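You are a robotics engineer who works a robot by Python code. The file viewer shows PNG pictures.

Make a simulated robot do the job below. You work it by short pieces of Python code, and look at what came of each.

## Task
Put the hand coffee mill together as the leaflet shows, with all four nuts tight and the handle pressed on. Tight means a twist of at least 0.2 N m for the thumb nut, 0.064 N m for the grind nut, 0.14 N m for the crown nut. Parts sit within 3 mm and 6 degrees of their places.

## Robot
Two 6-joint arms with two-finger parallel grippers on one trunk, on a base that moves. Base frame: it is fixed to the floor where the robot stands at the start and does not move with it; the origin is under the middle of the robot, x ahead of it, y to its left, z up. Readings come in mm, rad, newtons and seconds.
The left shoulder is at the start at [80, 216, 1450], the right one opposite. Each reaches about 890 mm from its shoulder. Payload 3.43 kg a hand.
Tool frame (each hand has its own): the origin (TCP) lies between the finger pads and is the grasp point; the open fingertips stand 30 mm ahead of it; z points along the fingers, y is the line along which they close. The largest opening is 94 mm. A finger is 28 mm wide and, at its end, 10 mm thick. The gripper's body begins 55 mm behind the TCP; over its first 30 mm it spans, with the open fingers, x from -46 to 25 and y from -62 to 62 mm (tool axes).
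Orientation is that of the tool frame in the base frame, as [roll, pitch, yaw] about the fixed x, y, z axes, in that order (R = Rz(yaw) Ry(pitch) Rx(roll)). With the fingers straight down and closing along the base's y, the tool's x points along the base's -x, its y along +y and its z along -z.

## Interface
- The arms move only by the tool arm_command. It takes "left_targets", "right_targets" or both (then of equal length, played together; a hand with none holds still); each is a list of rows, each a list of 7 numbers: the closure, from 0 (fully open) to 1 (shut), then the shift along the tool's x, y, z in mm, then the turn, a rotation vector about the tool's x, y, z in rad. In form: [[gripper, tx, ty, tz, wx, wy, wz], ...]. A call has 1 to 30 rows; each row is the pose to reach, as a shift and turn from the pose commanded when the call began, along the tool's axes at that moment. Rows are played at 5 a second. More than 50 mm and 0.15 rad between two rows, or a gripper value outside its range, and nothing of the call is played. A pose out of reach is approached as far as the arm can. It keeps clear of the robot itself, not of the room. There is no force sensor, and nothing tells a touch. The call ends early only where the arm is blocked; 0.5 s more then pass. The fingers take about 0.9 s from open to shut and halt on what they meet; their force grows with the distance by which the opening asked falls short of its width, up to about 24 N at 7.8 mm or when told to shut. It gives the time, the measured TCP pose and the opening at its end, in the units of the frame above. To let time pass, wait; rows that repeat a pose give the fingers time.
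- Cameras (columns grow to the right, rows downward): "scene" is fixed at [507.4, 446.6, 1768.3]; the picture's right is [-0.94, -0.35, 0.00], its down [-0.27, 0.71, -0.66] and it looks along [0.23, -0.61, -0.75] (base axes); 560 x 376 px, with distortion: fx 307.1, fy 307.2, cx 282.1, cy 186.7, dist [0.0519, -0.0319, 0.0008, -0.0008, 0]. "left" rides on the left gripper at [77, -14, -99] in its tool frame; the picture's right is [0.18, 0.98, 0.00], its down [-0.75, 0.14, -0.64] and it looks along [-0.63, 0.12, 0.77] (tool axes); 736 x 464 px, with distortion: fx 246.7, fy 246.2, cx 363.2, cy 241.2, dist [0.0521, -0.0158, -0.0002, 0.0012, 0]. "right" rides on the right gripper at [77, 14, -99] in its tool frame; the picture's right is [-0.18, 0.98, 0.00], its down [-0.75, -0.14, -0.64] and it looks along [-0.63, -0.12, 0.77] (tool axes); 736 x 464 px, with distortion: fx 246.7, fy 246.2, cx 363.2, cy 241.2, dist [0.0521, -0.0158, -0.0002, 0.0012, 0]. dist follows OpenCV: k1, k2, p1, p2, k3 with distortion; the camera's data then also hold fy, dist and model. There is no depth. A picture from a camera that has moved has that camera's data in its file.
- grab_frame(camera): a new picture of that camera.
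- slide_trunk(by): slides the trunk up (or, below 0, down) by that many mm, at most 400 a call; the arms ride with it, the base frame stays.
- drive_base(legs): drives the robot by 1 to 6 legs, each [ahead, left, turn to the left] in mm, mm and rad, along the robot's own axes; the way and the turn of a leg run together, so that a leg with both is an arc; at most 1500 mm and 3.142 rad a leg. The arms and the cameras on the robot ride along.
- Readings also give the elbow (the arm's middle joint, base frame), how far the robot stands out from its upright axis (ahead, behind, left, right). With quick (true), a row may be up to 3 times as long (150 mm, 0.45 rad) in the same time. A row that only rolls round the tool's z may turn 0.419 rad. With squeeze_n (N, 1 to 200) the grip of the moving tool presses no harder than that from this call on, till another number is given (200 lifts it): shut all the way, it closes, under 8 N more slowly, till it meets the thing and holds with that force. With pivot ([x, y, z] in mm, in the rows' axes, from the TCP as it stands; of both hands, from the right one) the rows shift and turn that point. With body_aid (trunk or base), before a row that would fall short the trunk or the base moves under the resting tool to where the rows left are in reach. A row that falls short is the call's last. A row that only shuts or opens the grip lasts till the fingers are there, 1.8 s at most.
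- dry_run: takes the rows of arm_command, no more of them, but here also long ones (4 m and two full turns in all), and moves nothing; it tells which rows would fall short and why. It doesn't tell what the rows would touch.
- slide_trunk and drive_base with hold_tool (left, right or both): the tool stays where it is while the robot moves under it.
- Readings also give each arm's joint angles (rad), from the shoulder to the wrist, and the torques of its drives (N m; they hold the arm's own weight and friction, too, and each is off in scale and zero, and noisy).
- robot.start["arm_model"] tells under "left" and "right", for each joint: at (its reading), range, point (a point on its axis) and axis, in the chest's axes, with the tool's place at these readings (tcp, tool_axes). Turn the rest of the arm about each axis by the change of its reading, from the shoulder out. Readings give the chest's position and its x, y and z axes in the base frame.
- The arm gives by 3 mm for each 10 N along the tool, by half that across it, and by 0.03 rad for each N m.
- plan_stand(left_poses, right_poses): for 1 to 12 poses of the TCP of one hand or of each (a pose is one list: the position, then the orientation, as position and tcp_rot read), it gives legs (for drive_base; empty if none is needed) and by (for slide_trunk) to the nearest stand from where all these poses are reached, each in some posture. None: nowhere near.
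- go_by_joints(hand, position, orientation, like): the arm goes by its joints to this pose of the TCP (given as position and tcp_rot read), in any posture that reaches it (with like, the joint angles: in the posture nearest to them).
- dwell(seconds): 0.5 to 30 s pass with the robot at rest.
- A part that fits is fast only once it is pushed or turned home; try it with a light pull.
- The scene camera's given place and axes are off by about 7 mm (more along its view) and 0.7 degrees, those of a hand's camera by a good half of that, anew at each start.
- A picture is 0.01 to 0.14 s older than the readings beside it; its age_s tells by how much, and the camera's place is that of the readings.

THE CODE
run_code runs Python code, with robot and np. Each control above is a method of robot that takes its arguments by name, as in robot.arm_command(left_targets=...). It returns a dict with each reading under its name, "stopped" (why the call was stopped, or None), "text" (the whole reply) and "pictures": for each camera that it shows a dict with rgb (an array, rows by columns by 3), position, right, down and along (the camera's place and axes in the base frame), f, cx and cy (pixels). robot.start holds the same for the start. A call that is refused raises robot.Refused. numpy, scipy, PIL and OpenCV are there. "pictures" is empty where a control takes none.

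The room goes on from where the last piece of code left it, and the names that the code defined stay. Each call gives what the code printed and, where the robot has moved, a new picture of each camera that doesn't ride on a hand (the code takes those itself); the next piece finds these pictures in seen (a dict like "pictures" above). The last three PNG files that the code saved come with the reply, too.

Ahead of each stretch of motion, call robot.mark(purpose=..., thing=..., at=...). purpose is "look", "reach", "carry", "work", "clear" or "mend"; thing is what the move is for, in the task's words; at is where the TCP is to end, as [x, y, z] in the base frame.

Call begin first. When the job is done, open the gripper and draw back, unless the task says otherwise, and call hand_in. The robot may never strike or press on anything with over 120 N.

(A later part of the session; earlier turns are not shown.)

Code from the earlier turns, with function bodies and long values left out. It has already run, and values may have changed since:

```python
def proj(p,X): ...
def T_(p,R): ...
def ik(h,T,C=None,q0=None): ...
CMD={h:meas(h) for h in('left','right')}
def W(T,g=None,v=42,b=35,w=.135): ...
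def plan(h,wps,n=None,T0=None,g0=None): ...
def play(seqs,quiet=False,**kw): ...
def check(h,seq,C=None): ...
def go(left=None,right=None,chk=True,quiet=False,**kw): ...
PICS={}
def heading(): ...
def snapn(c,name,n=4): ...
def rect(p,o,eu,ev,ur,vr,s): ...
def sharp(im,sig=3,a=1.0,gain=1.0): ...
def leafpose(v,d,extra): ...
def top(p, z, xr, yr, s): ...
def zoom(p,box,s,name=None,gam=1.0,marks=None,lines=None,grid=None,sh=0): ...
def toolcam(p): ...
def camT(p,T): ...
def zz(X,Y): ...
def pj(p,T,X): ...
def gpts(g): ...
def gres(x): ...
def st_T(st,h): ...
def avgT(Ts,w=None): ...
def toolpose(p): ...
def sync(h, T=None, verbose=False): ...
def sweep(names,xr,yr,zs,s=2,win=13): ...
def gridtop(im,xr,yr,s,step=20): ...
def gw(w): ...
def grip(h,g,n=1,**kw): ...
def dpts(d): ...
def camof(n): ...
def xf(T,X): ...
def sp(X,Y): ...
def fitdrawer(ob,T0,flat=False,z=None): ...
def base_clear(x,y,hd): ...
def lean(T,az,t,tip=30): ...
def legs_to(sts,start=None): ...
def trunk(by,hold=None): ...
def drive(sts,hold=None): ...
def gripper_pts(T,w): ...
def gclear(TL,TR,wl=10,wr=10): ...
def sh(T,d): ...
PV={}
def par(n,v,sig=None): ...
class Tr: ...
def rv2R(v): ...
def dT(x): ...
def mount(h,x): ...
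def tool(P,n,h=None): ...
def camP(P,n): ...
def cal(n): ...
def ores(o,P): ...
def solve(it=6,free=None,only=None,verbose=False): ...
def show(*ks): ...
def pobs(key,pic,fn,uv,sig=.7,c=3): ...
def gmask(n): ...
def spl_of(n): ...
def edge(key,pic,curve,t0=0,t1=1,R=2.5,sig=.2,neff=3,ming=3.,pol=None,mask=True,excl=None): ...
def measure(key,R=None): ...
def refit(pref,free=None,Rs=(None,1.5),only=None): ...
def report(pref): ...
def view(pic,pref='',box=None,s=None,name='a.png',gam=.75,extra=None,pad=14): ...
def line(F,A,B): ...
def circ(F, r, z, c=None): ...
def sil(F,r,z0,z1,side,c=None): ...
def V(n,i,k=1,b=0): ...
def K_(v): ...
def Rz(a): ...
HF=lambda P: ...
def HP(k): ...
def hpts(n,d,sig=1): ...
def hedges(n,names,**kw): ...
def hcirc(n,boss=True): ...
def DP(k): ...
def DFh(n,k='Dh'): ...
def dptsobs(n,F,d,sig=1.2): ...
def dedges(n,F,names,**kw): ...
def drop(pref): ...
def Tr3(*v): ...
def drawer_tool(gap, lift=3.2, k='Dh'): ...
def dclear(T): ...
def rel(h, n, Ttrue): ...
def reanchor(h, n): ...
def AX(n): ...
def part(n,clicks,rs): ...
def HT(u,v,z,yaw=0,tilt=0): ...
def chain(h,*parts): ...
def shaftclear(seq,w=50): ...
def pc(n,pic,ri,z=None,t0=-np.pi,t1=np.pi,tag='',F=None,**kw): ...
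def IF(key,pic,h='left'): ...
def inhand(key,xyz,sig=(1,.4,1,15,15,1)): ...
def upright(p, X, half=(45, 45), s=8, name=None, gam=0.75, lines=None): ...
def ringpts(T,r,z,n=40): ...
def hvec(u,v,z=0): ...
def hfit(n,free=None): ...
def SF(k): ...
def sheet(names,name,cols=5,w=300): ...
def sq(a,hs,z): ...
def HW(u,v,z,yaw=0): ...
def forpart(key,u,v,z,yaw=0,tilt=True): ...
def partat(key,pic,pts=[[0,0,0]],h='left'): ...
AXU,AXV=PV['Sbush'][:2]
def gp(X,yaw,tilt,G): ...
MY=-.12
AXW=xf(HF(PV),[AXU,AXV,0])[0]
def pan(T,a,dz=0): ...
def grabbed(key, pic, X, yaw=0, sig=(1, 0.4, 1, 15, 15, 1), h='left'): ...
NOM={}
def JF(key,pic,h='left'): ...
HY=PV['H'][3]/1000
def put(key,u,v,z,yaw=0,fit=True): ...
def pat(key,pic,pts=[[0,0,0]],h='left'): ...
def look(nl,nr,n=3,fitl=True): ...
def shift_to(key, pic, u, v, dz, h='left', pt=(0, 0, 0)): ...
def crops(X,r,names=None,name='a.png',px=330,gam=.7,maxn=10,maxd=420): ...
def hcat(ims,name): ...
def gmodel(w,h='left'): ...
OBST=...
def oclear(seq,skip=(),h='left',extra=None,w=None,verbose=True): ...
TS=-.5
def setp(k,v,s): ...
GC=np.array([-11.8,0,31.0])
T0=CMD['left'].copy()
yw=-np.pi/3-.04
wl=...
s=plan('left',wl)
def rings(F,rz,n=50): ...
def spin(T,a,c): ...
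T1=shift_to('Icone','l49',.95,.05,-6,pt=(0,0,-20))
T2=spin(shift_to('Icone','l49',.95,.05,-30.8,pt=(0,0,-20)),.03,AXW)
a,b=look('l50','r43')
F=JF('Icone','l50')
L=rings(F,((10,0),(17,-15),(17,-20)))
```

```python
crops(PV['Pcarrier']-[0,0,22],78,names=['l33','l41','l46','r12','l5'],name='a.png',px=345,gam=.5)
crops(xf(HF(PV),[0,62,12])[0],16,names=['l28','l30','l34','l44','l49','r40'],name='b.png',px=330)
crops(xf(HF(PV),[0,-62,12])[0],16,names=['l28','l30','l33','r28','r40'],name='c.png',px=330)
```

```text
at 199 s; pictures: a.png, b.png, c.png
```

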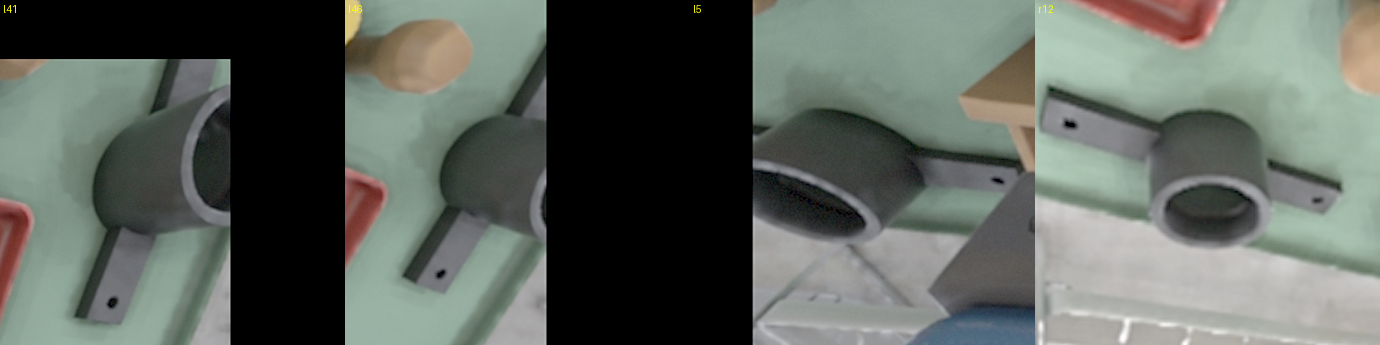

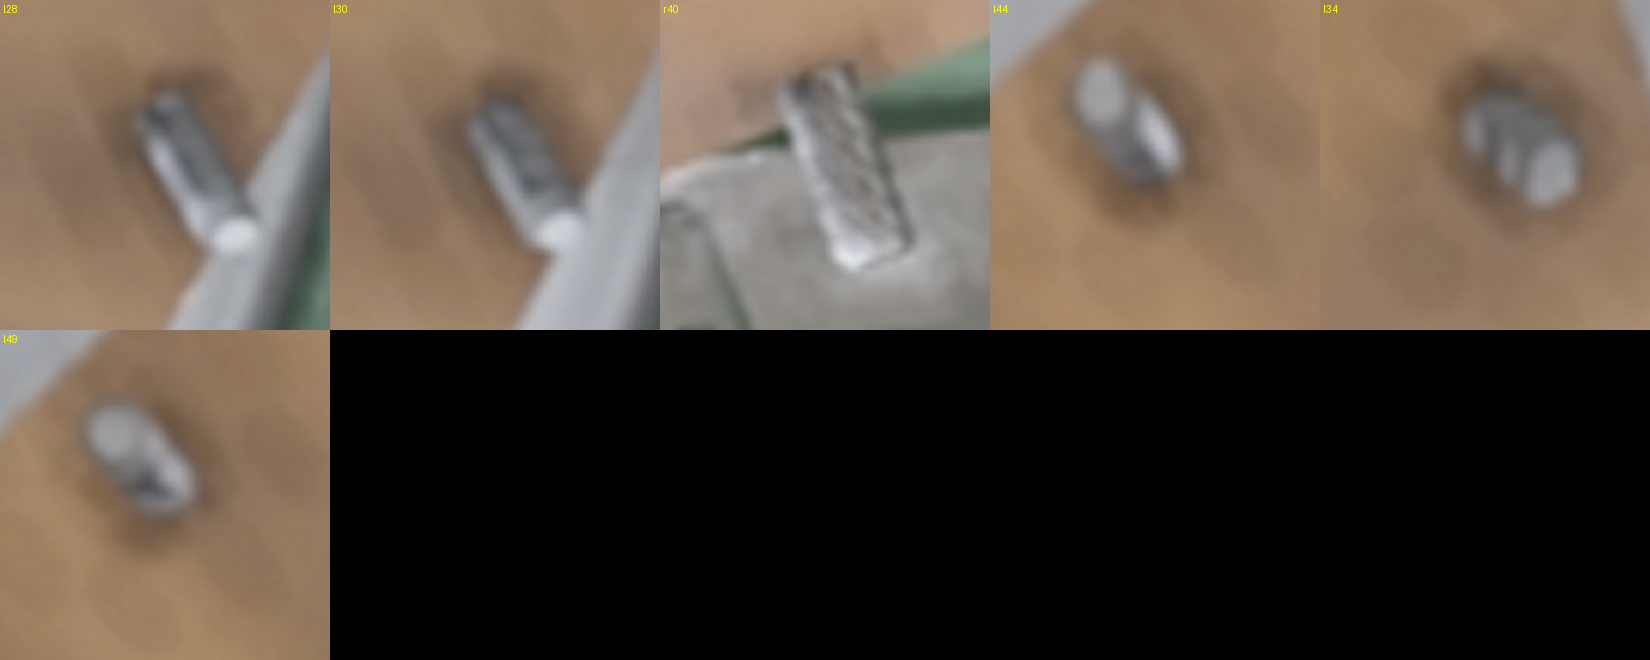

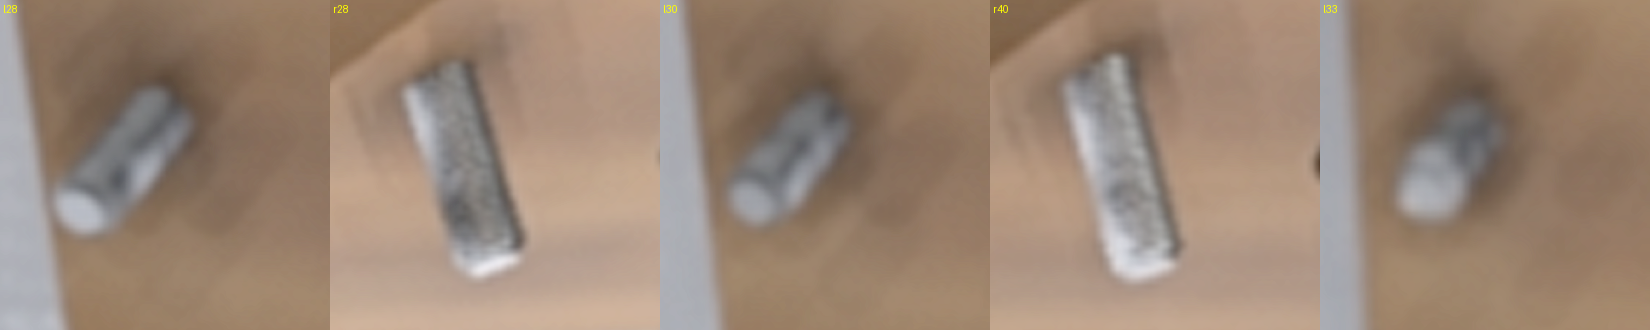

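```python
setp('SL',[1,62,24],[2,2,3]);setp('SR',[1,-62,24],[2,2,3]);setp('Rstud',[3,2.2],[.4,.5])
for k,ns in (('SL',('l28','l30','l33','l34','l44','l49','r40')),('SR',('l28','l30','l33','r28','r40'))):
    for n in ns:
        for sd in (1,-1): edge(f'Sd_{k}_{n}_{sd}',n,sil(SF(k),V('Rstud',0),K_(-2),K_(-22),sd),R=3.5,mask=False,neff=2)
        if n[0]=='r': edge(f'Sd_{k}_{n}_t',n,circ(SF(k),V('Rstud',1),K_(0)),2.2,4.1,R=4,mask=False,neff=2)
refit('Sd_',free=['SL','SR','Rstud'],Rs=(None,2,1.5));show('SL','SR','Rstud');report('Sd_')
hcat([view(n,'Sd_'+k,s=9,name=None,pad=6) for k,n in (('SL','l28'),('SL','l44'),('SL','r40'),('SR','l28'),('SR','r40'))],'a.png')
setp('Car',[930.3,-64.4,887,-120],[3,3,3,40]);setp('Cs',[29,24.4,-35,72,11,-29,62,3.3],[3,2,3,5,3,3,2,1])
def CF(P): return T_(P['Car'][:3],Rz(P['Car'][3]/1000)[:3,:3])
def carl(F,P=PV):
    r,ri,zb,L,w,zl,hv,hr=P['Cs'];T=F(P);t=np.linspace(0,6.28,60);u=np.linspace(0,1,25)[:,None];out=[]
    out.append(xf(T,np.vstack([np.c_[rr*np.cos(t),rr*np.sin(t),0*t+z] for rr,z in((r,0),(ri,0),(r,zb))])))
    for z in (zl,zb):
        c=np.array([[w,27,z],[w,L,z],[-w,L,z],[-w,27,z]]);e=np.vstack([c[i]+(c[i+1]-c[i])*u for i in range(3)]);out.append(xf(T,np.vstack([e,e*[1,-1,1]])))
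    t=t[::4];out.append(xf(T,np.vstack([np.c_[hr*np.cos(t),s_*hv+hr*np.sin(t),0*t+zl] for s_ in(1,-1)])))
    return out
ims=[]
for n in ('l33','l41','r12','l5'):
    tool(PV,n);L=[proj(cal(n),l) for l in carl(CF)];al=np.vstack(L);al=al[(al[:,0]>0)&(al[:,0]<736)&(al[:,1]>0)];w=np.ptp(al,axis=0).max()+12;c=(al.max(0)+al.min(0))/2
    ims.append(zoom(PICS[n],(*(c-w/2),*(c+w/2)),800/w,None,gam=.5,lines=L))
hcat(ims[:2],'b.png');hcat(ims[2:],'c.png')
```

```text
SL [ 0.31 59.72 24.44] +- [0.06 0.08 0.21]
SR [  2.38 -62.57  22.96] +- [0.04 0.05 0.2 ]
Rstud [2.9  2.32] +- [0.02 0.42]
Sd_SL_l28_1:11 -0.49/0.25 | Sd_SL_l28_-1:11 +0.25/0.29 | Sd_SL_l30_1:10 +0.00/0.35 | Sd_SL_l30_-1:10 -0.01/0.48 | Sd_SL_l33_1:6 +0.23/0.13 | Sd_SL_l33_-1:5 -0.44/0.68 | Sd_SL_l34_-1:6 +0.23/0.58 | Sd_SL_l44_1:5 +0.37/0.81 | Sd_SL_l44_-1:6 +0.06/0.15 | Sd_SL_l49_1:5 -0.42/0.70 | Sd_SL_l49_-1:5 +0.04/0.62 | Sd_SL_r40_1:8 +0.21/0.63 | Sd_SL_r40_-1:13 -0.73/0.77 | Sd_SL_r40_t:5 -0.09/0.61 | Sd_SR_l28_1:11 -0.34/0.43 | Sd_SR_l28_-1:8 -0.11/0.87 | Sd_SR_l30_1:8 +0.27/0.42 | Sd_SR_l30_-1:8 +0.12/0.52 | Sd_SR_l33_1:4 -0.07/0.42 | Sd_SR_l33_-1:6 +0.18/0.37 | Sd_SR_r28_1:17 +0.08/0.44 | Sd_SR_r28_-1:18 -0.01/0.10 | Sd_SR_r28_t:6 +0.06/0.14 | Sd_SR_r40_1:16 +0.21/0.09 | Sd_SR_r40_-1:17 -0.35/0.71 | Sd_SR_r40_t:6 -0.01/0.22
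at 199 s; pictures: a.png, b.png, c.png
```

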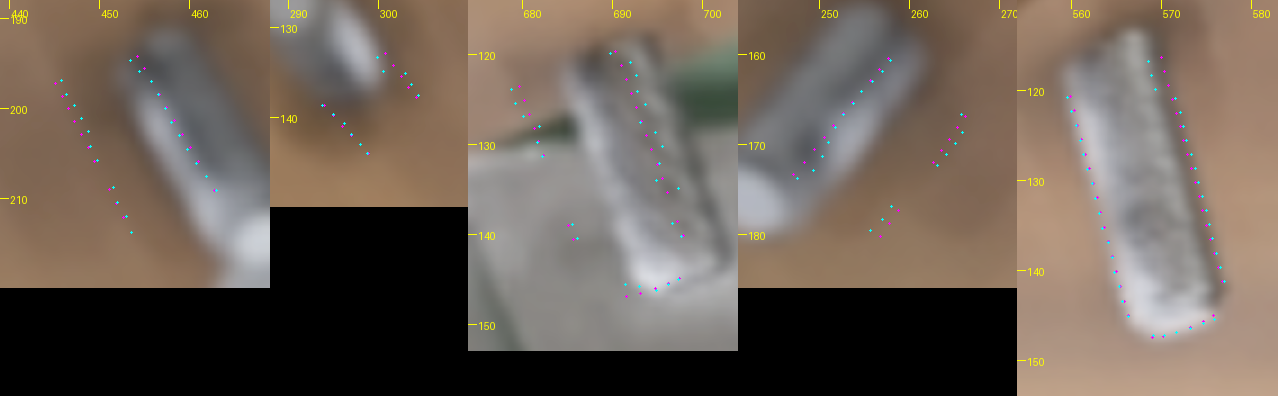

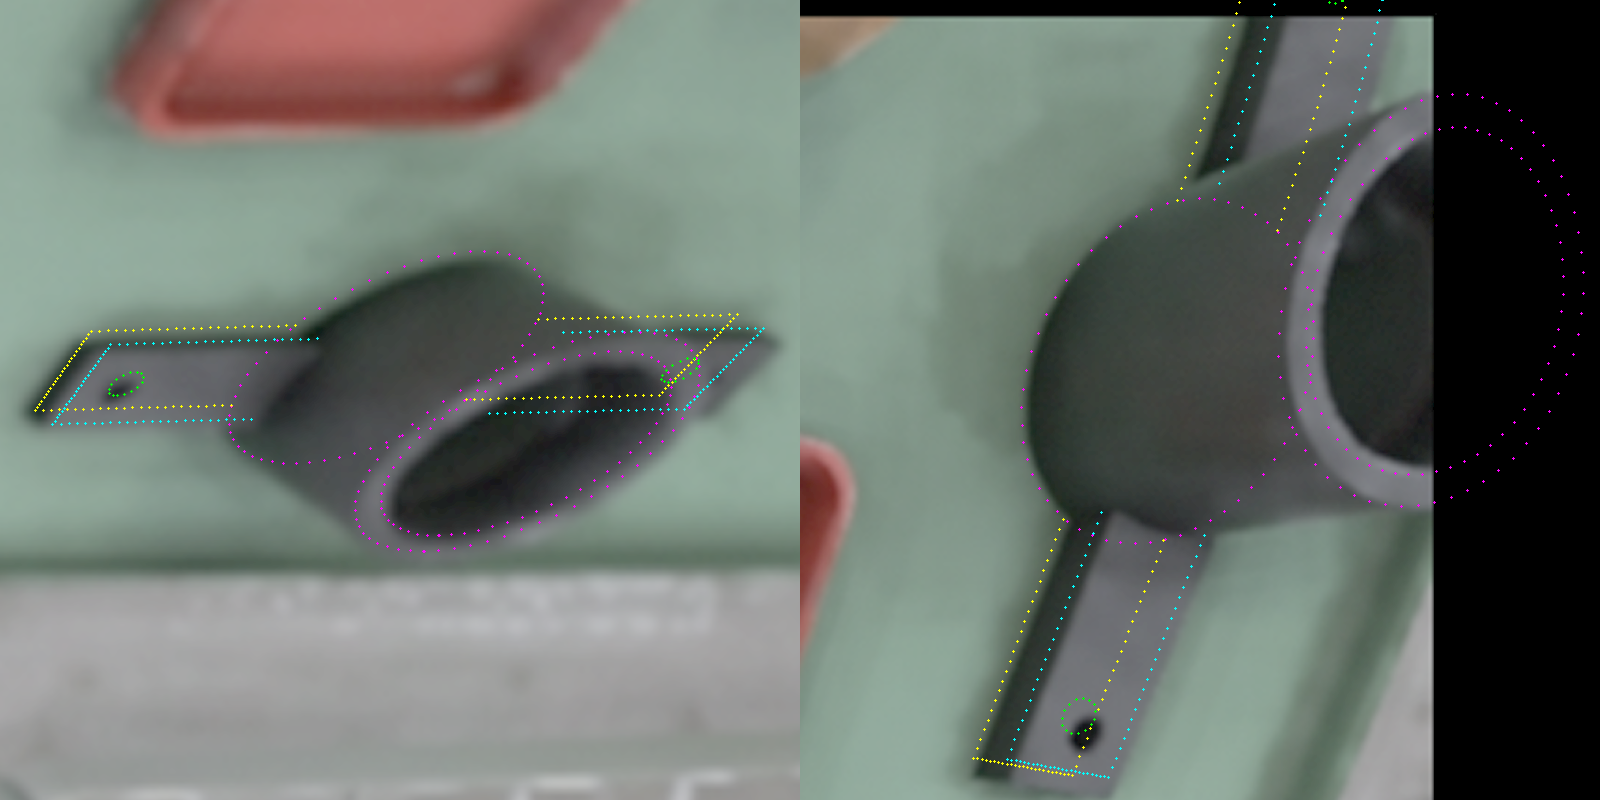

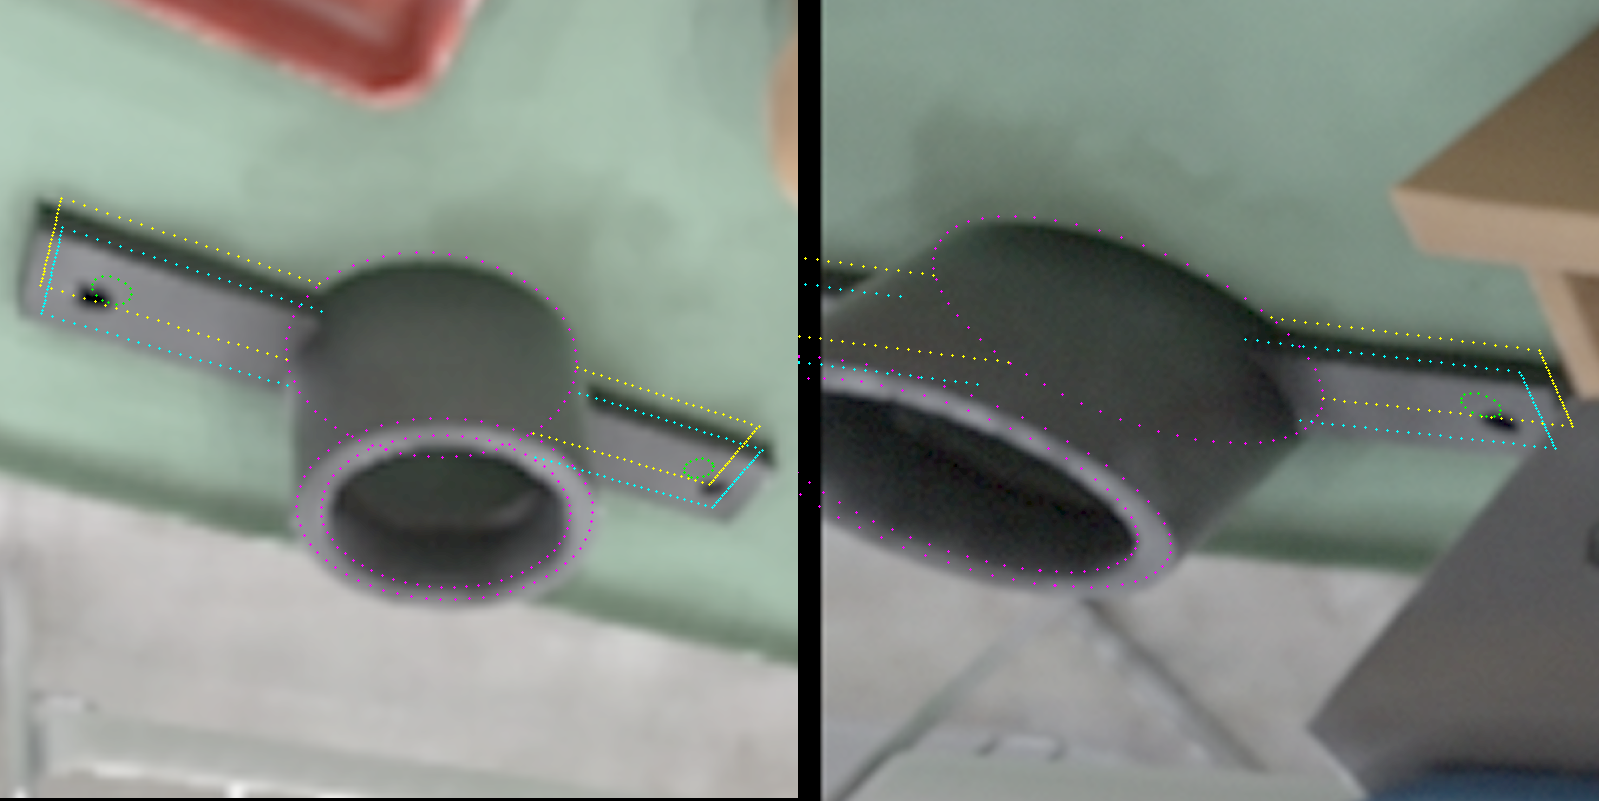

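```python
setp('SL',[.8,65,24],[2,2,3]);setp('SR',[.8,-65,24],[2,2,3])
refit('Sd_',free=['SL','SR','Rstud'],Rs=(2.5,2,1.5));show('SL','SR','Rstud');report('Sd_')
hcat([view(n,'Sd_'+k,s=9,name=None,pad=6) for k,n in (('SL','l28'),('SL','l44'),('SL','r40'),('SR','l28'),('SR','r40'))],'a.png')
setp('Car',[931.5,-64.2,887.5,-120],[3,3,3,40]);setp('Cs',[29,23.8,-35,75,10,-29,65,2.8],[3,2,3,5,3,3,2,1])
def lugline(F,sx,sv,zi):
    return line(F,lambda P:[sx*P['Cs'][4],sv*33,P['Cs'][zi]],lambda P:[sx*P['Cs'][4],sv*(P['Cs'][3]-2),P['Cs'][zi]])
def lugend(F,sv,zi):
    return line(F,lambda P:[-P['Cs'][4]+1.5,sv*P['Cs'][3],P['Cs'][zi]],lambda P:[P['Cs'][4]-1.5,sv*P['Cs'][3],P['Cs'][zi]])
def caredges(F,n,svs=(1,-1),R=3,ring=True,mask=True):
    if ring:
        edge(f'Ca_{n}_o',n,circ(F,V('Cs',0),K_(0)),-np.pi,np.pi,R=R,neff=5,mask=mask);edge(f'Ca_{n}_i',n,circ(F,V('Cs',1),K_(0)),-np.pi,np.pi,R=R,neff=5,mask=mask)
    for sv in svs:
        for sx in (1,-1): edge(f'Ca_{n}_l{sv}{sx}',n,lugline(F,sx,sv,5),R=R,mask=mask)
        edge(f'Ca_{n}_e{sv}',n,lugend(F,sv,5),R=R,mask=mask)
        edge(f'Ca_{n}_h{sv}',n,circ(F,V('Cs',7),V('Cs',5),c=lambda P,sv=sv:(0,sv*P['Cs'][6])),-np.pi,np.pi,R=2.5,mask=mask)
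caredges(CF,'l41',(-1,));caredges(CF,'l33',(-1,));caredges(CF,'r12');caredges(CF,'l5',(1,));caredges(CF,'l46',(-1,))
for n in ('l41','l33','r12','l5','l46'): edge(f'Ca_{n}_b',n,circ(CF,V('Cs',0),V('Cs',2)),-.8,.8,R=3)
refit('Ca_',free=['Car','Cs','d_r12r','d_l5l'],Rs=(None,2,1.5));show('Car','Cs','d_r12r','d_l5l');report('Ca_')
hcat([view(n,'Ca_',s=5,name=None,pad=6,gam=.5) for n in ('l41','l33')],'b.png');hcat([view(n,'Ca_',s=5,name=None,pad=6,gam=.5) for n in ('r12','l5')],'c.png')
```

```text
SL [ 0.47 65.48 23.22] +- [0.06 0.07 0.19]
SR [  0.28 -65.65  24.2 ] +- [0.04 0.04 0.2 ]
Rstud [2.82 2.36] +- [0.02 0.43]
Sd_SL_l28_1:12 +0.12/0.11 | Sd_SL_l28_-1:12 +0.49/0.60 | Sd_SL_l30_1:10 -0.11/0.10 | Sd_SL_l30_-1:10 +0.10/0.72 | Sd_SL_l33_1:6 -0.01/0.17 | Sd_SL_l33_-1:6 +0.17/0.54 | Sd_SL_l34_1:5 -0.32/0.57 | Sd_SL_l34_-1:6 +0.18/0.35 | Sd_SL_l44_1:6 +0.09/0.20 | Sd_SL_l44_-1:6 -0.71/0.68 | Sd_SL_l49_1:6 +0.12/0.13 | Sd_SL_l49_-1:5 +0.89/0.87 | Sd_SL_r40_1:15 -0.48/0.13 | Sd_SL_r40_-1:15 +0.67/0.78 | Sd_SL_r40_t:6 -0.00/0.45 | Sd_SR_l28_1:12 -0.35/0.45 | Sd_SR_l28_-1:12 -0.07/0.18 | Sd_SR_l30_1:10 +0.14/0.61 | Sd_SR_l30_-1:8 +0.13/0.26 | Sd_SR_l33_1:6 +0.20/0.44 | Sd_SR_l33_-1:6 +0.11/0.20 | Sd_SR_r28_1:16 +0.29/0.25 | Sd_SR_r28_-1:18 -0.11/0.10 | Sd_SR_r28_t:6 +0.05/0.17 | Sd_SR_r40_1:17 +0.29/0.09 | Sd_SR_r40_-1:17 -0.41/0.71 | Sd_SR_r40_t:6 -0.01/0.27
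Car [ 931.25  -63.83  887.7  -130.21] +- [0.13 0.08 0.1  1.44]
Cs [ 29.68  24.19 -35.5   76.8   11.07 -28.11  65.98   3.04] +- [0.08 0.08 0.08 0.1  0.05 0.08 0.12 0.07]
d_r12r [ 0.64  0.09  0.57 -0.08  1.27  0.3 ] +- [0.28 0.33 0.19 1.07 1.15 0.39]
d_l5l [ 0.18  0.45  0.34  0.01 -0.08 -0.1 ] +- [0.38 0.39 0.35 1.26 1.35 1.29]
Ca_l41_o:22 +0.06/0.44 | Ca_l41_i:20 -0.23/0.29 | Ca_l41_l-11:43 -0.01/0.20 | Ca_l41_l-1-1:44 -0.06/0.11 | Ca_l41_e-1:14 +0.14/0.64 | Ca_l41_h-1:17 -0.28/0.54 | Ca_l33_o:40 +0.26/0.49 | Ca_l33_i:42 +0.44/0.57 | Ca_l33_l-11:19 +0.27/0.32 | Ca_l33_l-1-1:21 +0.50/0.11 | Ca_l33_e-1:9 +0.03/0.18 | Ca_l33_h-1:9 -0.34/0.52 | Ca_r12_o:49 +0.02/0.32 | Ca_r12_i:47 +0.00/0.22 | Ca_r12_l11:15 -0.03/0.19 | Ca_r12_l1-1:17 -0.08/0.12 | Ca_r12_e1:6 -0.25/0.33 | Ca_r12_h1:7 -0.02/0.24 | Ca_r12_l-11:24 -0.07/0.13 | Ca_r12_l-1-1:26 -0.10/0.10 | Ca_r12_e-1:7 +0.21/0.63 | Ca_r12_h-1:9 +0.04/0.23 | Ca_l5_o:32 +0.00/0.31 | Ca_l5_i:35 +0.19/0.45 | Ca_l5_l1-1:15 +0.01/0.24 | Ca_l46_o:9 -0.52/0.30 | Ca_l46_l-11:34 -0.28/0.13 | Ca_l46_l-1-1:34 -0.26/0.08 | Ca_l46_e-1:12 -1.00/0.14 | Ca_l46_h-1:13 -0.05/0.70 | Ca_l41_b:47 -0.02/0.13 | Ca_l33_b:24 +0.75/0.49 | Ca_r12_b:24 +0.03/0.11 | Ca_l5_b:42 +0.04/0.27 | Ca_l46_b:39 -0.14/0.29
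at 199 s; pictures: a.png, b.png, c.png
```

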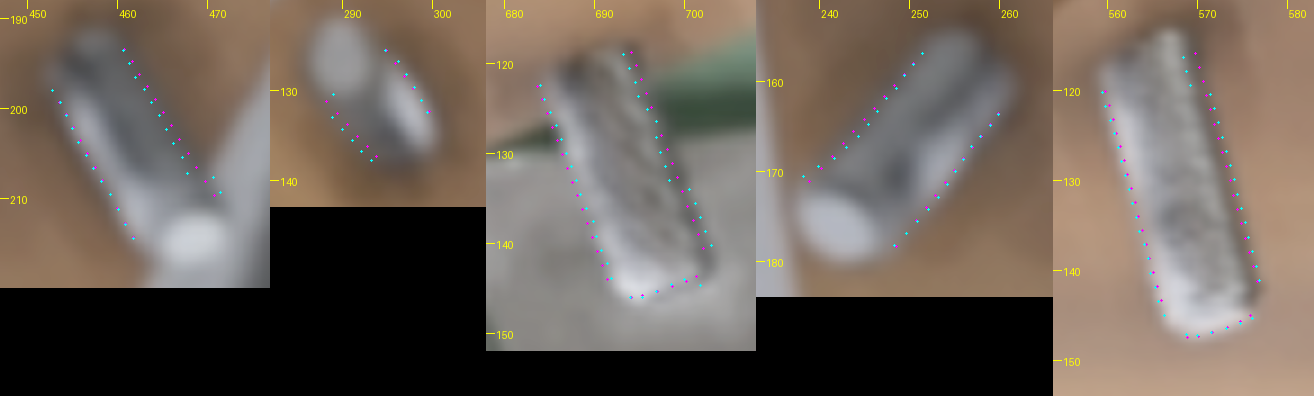

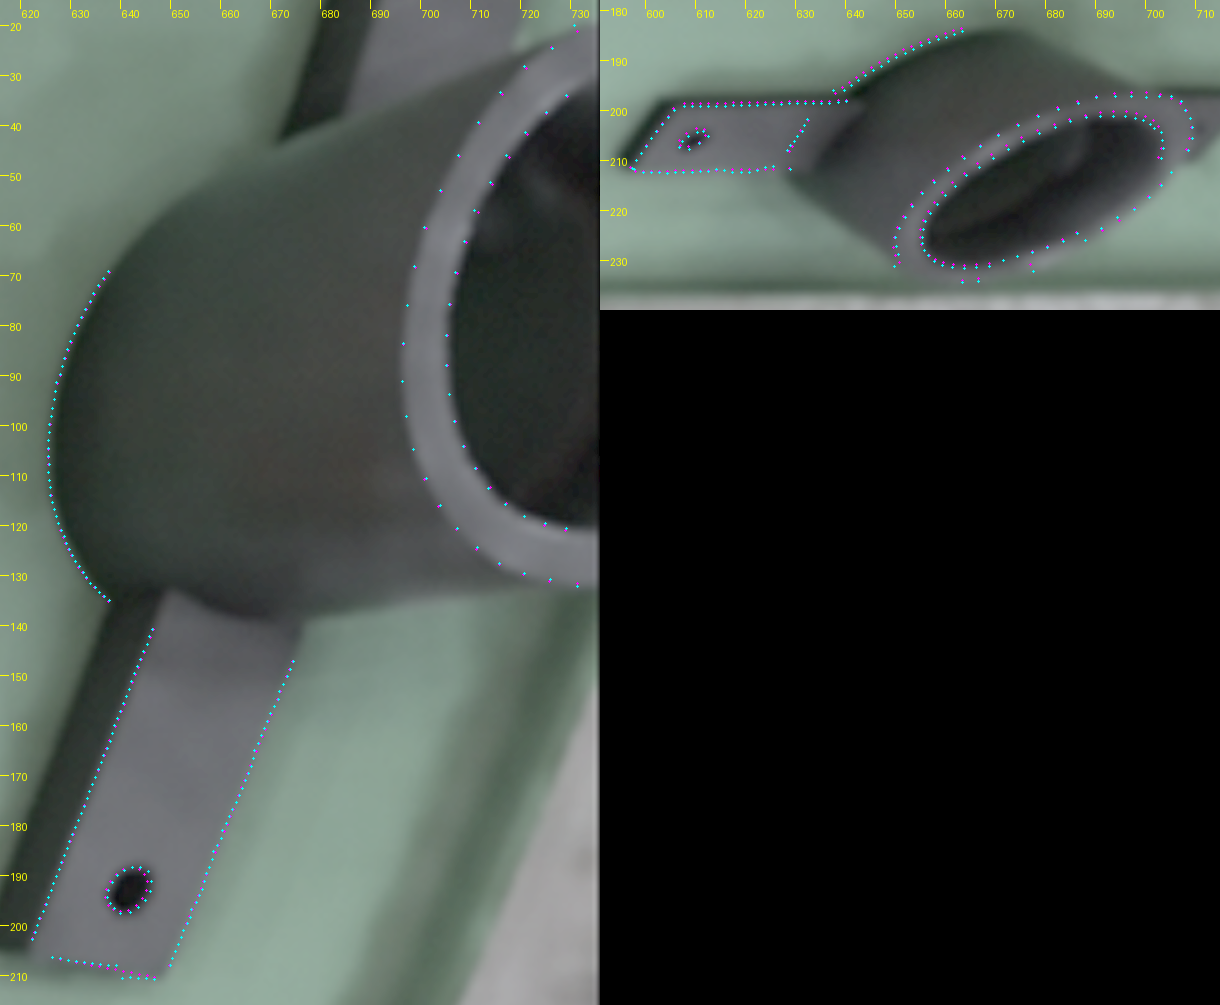

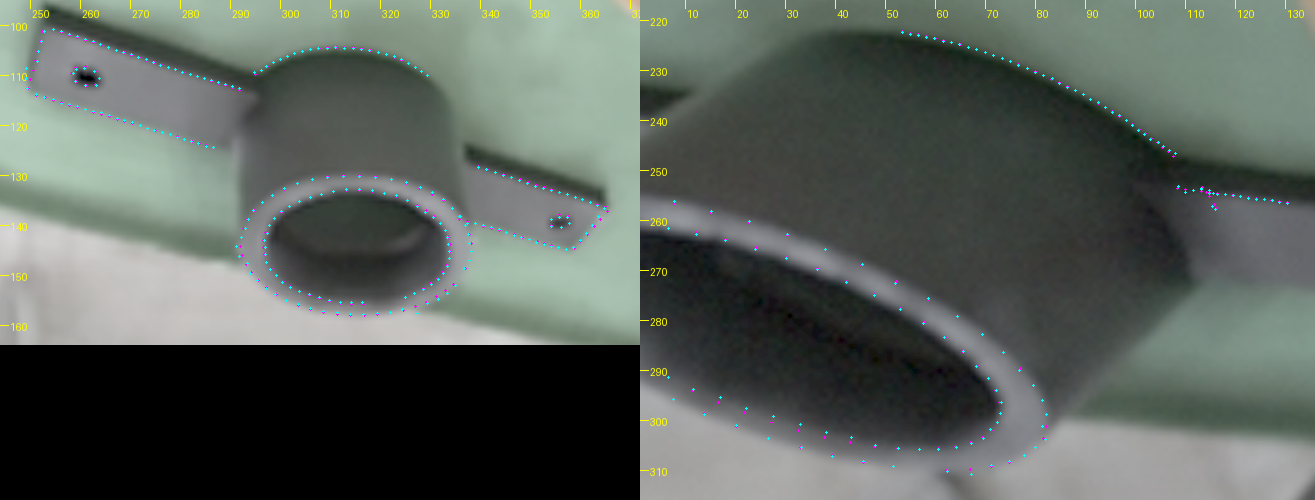

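```python
OBST['studL']=(*xf(HF(PV),[.4,65.6,0])[0][:2],3,959);OBST['studR']=(*xf(HF(PV),[.4,-65.6,0])[0][:2],3,959);OBST['carrier']=(931.3,-63.8,29.7,887.7)
GK=np.array([3,0,14.]);YK=-2.6;TK=-.47
Tk=gp(PV['Car'][:3],YK,TK,GK);Th=sh(Tk,[0,0,36])
T0=CMD['left'].copy();Tb=T0@Tr3(0,0,-85)
wl=[W(Tb,v=25,b=20),W(gp([705,-370,1035],-2.7,-.48,GK),g=gw(55),b=50),W(sh(Th,[-25,-25,35]),g=gw(76),b=35),W(Th,g=gw(76),v=20)]
s=chain('left',(gw(45),2),wl);print(check('left',s),ik('left',Tk,q0=[.1,.5,0,1,-.4,-1.4,-2.3]));oclear(s);oclear([(Tk,gw(72))])
robot.mark(purpose='reach',thing='burr carrier',at=[float(x) for x in Tk[:3,3]])
assert check('left',s)[0]<1 and oclear(s,verbose=False)>4
play({'left':s})
a=snapn('left','l51',3);b=snapn('right','r44',4);hfit('r44');tool(PV,'l51')
zoom(a,(0,0,736,464),1.6,'a.png',gam=.7,lines=[proj(cal('l51'),l) for l in carl(CF)])
upright(cal('r44'),xf(HF(PV),[1,0,65])[0],(25,75),8,'b.png')
```

```text
(np.float64(2.0997975110516396e-12), 19, array([ 0.29,  0.57,  0.  ,  0.85, -0.3 , -1.04, -2.45])) (array([ 0.29,  0.64,  0.  ,  0.61, -0.33, -0.88, -2.38]), np.float64(2.5514891499200893e-13))
20 rows {'shaft': (6.2, 1), 'carrier': (16.8, 19), 'housing': (21.5, 1)}
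1 rows {'carrier': (6.4, 0)}
t 204.6 left p=[921.3 -64.8 933.3] dp=[-2.22  3.68 -1.52] dr=[-5.59  4.81 -3.76] w=76.4 q=[ 0.29  0.56  0.    0.87 -0.29 -1.05 -2.46] chest z 1485.6
at 205 s; pictures: scene, a.png, b.png
```

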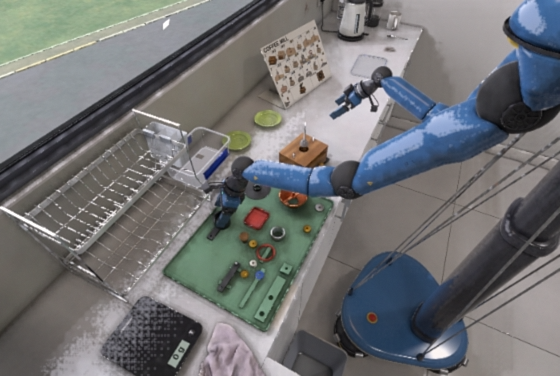

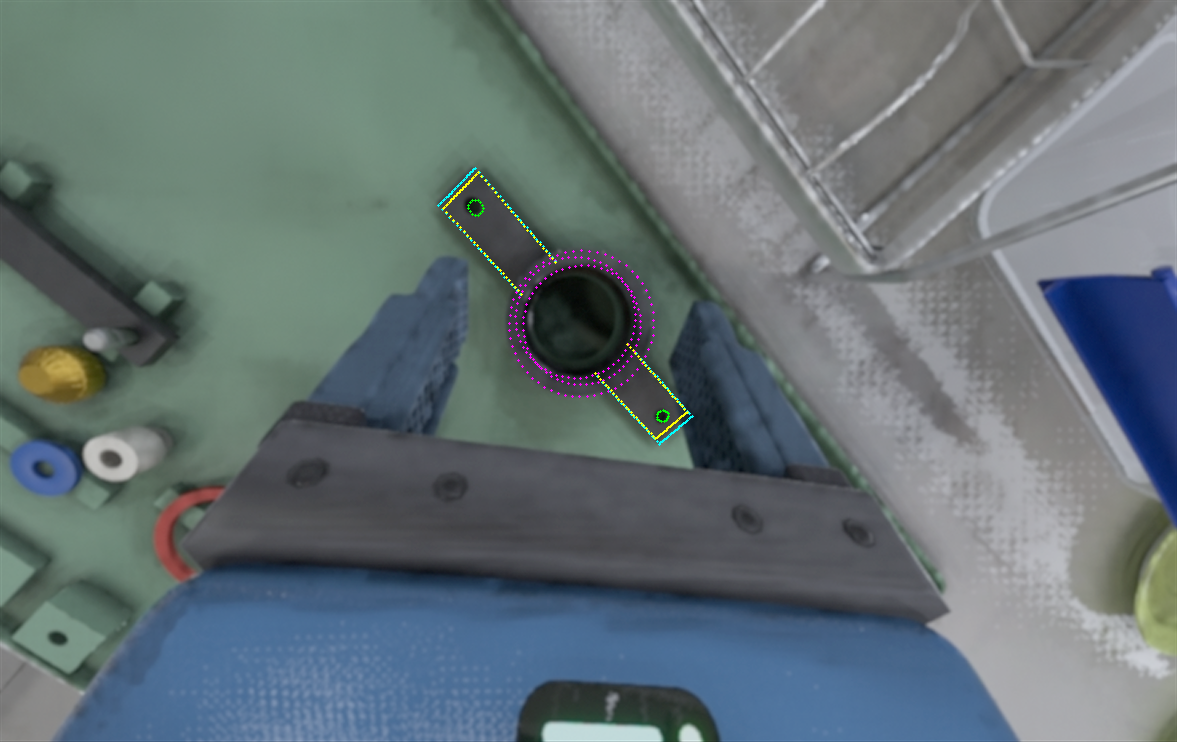

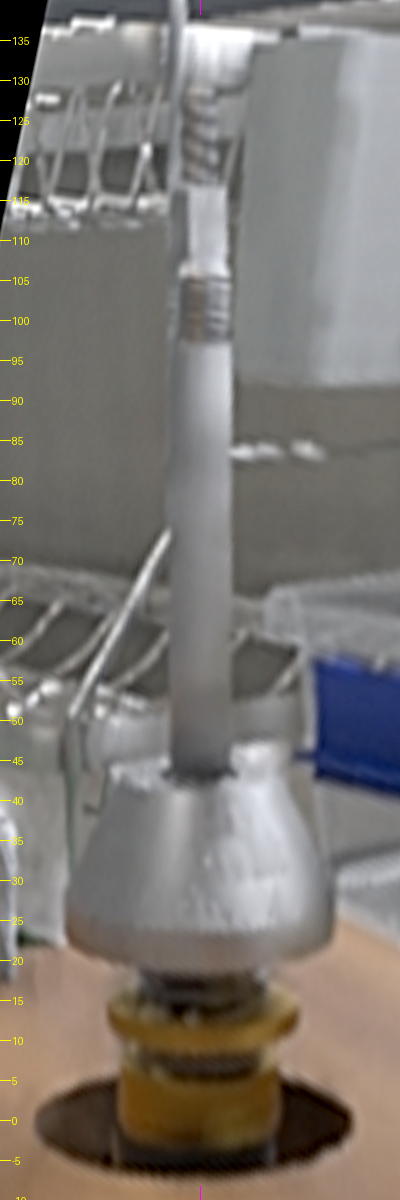

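```python
caredges(CF,'l51',R=3)
refit('Ca_l51',free=['Car','Cs','d_r12r','d_l5l','d_l51l','d_l46l','d_l41l'],Rs=(None,2,1.5));show('Car','Cs','d_l51l');report('Ca_l51')
view('l51','Ca_l51',name='a.png',gam=.5,s=5)
YK=-2.43;Tk=gp(PV['Car'][:3],YK,TK,GK);print(ik('left',Tk));oclear([(Tk,gw(72))])
print(gclear(gp(AXW+[0,0,35.5],YK+.13+HY,TK,GK),CMD['right']),ik('left',gp(AXW+[0,0,35.5],YK+.13+HY,TK,GK)),ik('left',gp(AXW+[0,0,178],YK+.13+HY,TK,GK)))
```

```text
Car [ 931.35  -64.12  888.18 -130.95] +- [0.14 0.12 0.12 1.14]
Cs [ 29.75  24.15 -35.42  76.88  11.05 -28.08  66.07   3.25] +- [0.06 0.06 0.07 0.09 0.04 0.07 0.09 0.05]
d_l51l [-0.49  1.67 -0.28 -0.89 -0.23 -0.86] +- [0.22 0.14 0.21 1.26 1.33 1.19]
Ca_l51_o:35 -0.17/0.54 | Ca_l51_i:43 +0.01/0.76 | Ca_l51_l11:37 +0.34/0.37 | Ca_l51_l1-1:17 -0.28/0.42 | Ca_l51_e1:18 -0.03/0.11 | Ca_l51_h1:20 -0.30/0.12 | Ca_l51_l-11:5 +0.33/0.77 | Ca_l51_l-1-1:9 +0.11/0.33 | Ca_l51_e-1:10 +0.09/0.08 | Ca_l51_h-1:15 +0.02/0.20
(array([ 0.26,  0.7 ,  0.  ,  0.5 , -0.42, -0.9 , -2.14]), np.float64(3.738146401087927e-13))
1 rows {'carrier': (6.1, 0)}
54.424506341837954 (array([-0.52,  0.57,  0.  ,  1.01, -0.46, -1.48, -1.75]), np.float64(1.3162010590416046e-13)) (array([-0.52,  0.61,  0.  ,  1.38, -0.48, -1.86, -1.94]), np.float64(2.094751277778872e-13))
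at 205 s; pictures: a.png
```

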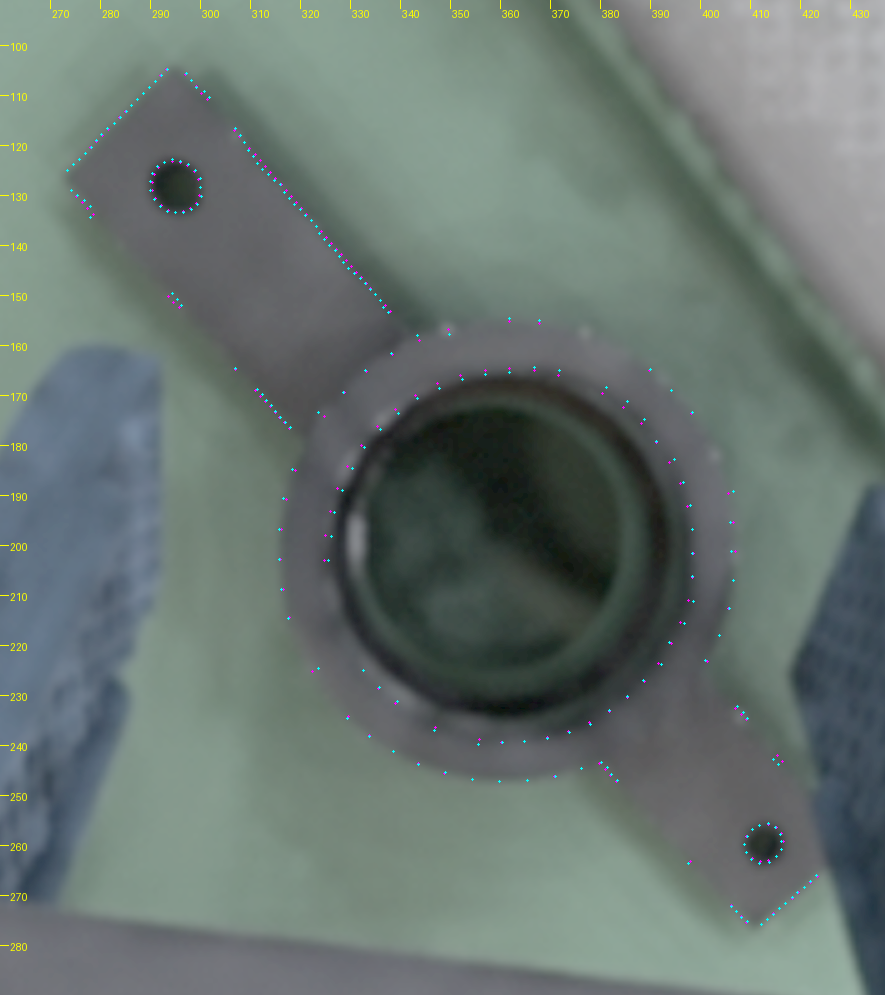

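```python
reanchor('left','l51')
Tk=gp(PV['Car'][:3]-[0,0,1],YK,TK,GK)
play({'left':chain('left',[W(sh(Tk,[0,0,14]),g=gw(73),v=12,b=4,w=.08),W(Tk,g=gw(69),v=7)],(1.0,1))})
a=snapn('left','l52',4);tool(PV,'l52')
grabbed('Icar','l52',PV['Car'][:3],PV['Car'][3]/1000,sig=(1.5,1.5,1.5,10,10,15))
F=JF('Icar','l52');caredges(F,'l52',R=3.5,mask=False)
refit('Ca_l52',free=['Icar'],Rs=(None,2,1.5));show('Icar');report('Ca_l52');print((NOM['Icar']@dT(PV['Icar']))[:3,3])
view('l52','Ca_l52',name='a.png',gam=.5,s=4.5)
```

```text
t 207.2 left p=[925.  -71.2 898. ] dp=[ 0.47 -1.19 -0.3 ] dr=[5.06 0.4  2.49] w=59.6 q=[ 0.26  0.71  0.    0.47 -0.43 -0.89 -2.12] chest z 1485.5
Icar [ 0.94  0.5   0.28 -5.05  5.47 -5.34] +- [0.09 0.08 0.12 1.71 3.81 1.09]
Ca_l52_o:37 +0.01/0.45 | Ca_l52_i:29 -0.47/0.62 | Ca_l52_l11:48 +0.05/0.47 | Ca_l52_l1-1:15 -0.47/0.38 | Ca_l52_e1:21 -0.02/0.35 | Ca_l52_h1:26 -0.39/0.23 | Ca_l52_l-11:12 -0.88/0.73 | Ca_l52_l-1-1:3 -0.07/0.14 | Ca_l52_e-1:3 -0.15/0.78 | Ca_l52_h-1:18 +0.29/0.30
[ 4.09 -0.35 12.37]
at 207 s; pictures: scene, a.png
```

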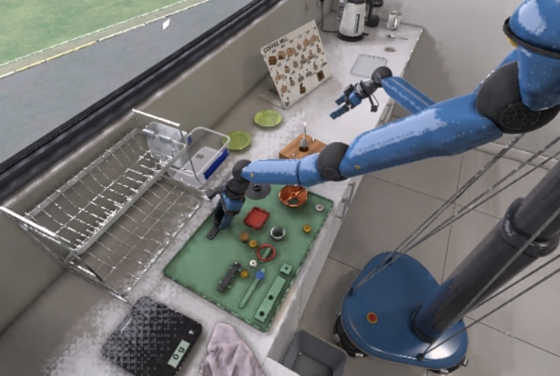

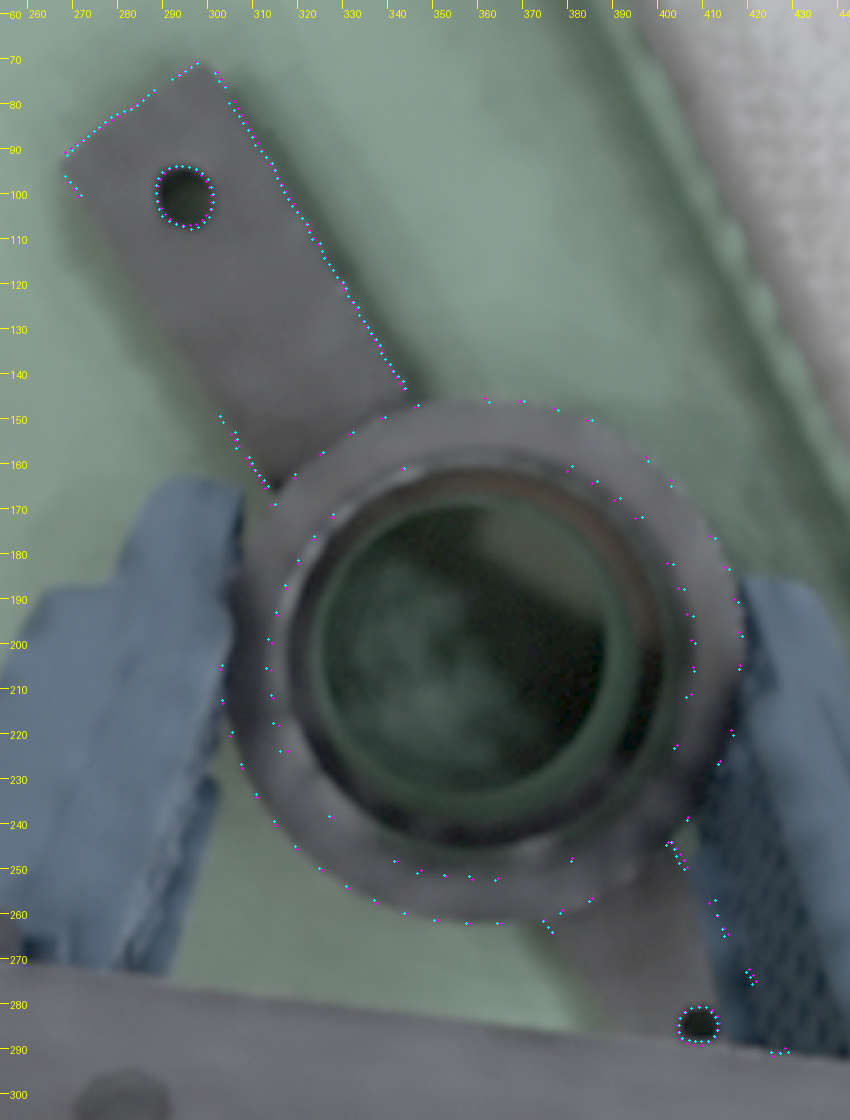

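```python
OBST.pop('carrier');T0=CMD['left'].copy()
PV['Icar'][3:5]=0
CU,CV=.5,0.
wl=[W(sh(T0,[0,0,40]),v=14,b=20),W(put('Icar',25,190,165,.1),b=70),W(put('Icar',CU,45,178,0.02),b=20),W(put('Icar',CU,CV,177,0),b=8,v=22),W(put('Icar',CU,CV,90,0),v=22),W(put('Icar',CU,CV,63.5,0),v=8)]
s=plan('left',wl);print(len(s),check('left',s))
cp=np.vstack(carl(lambda P:NOM['Icar']@dT(PV['Icar'])));oclear(s,w=60,extra=cp)
robot.mark(purpose='carry',thing='burr carrier',at=[float(x) for x in put('Icar',CU,CV,35.5,0)[:3,3]])
go(left=wl)
a,b=look('l53','r45',4);hfit('r45')
zoom(a,(0,0,736,464),1.6,'a.png',gam=.7)
upright(cal('r45'),xf(HF(PV),[1,0,40])[0],(85,45),8,'b.png')
```

```text
24 (np.float64(5.483075619294636e-12), 4, array([-0.52,  0.57,  0.  ,  1.09, -0.47, -1.57, -1.78]))
24 rows {'studL': (8.9, 23), 'studR': (8.9, 23), 'shaft': (9.2, 23)}
t 212.5 left p=[ 749.3 -459.4 1006.9] dp=[ 1.48 -3.3  -0.65] dr=[-1.38 -1.87  4.68] w=59.6 q=[-0.53  0.57  0.    1.08 -0.47 -1.56 -1.77] chest z 1485.0
at 212 s; pictures: scene, a.png, b.png
```

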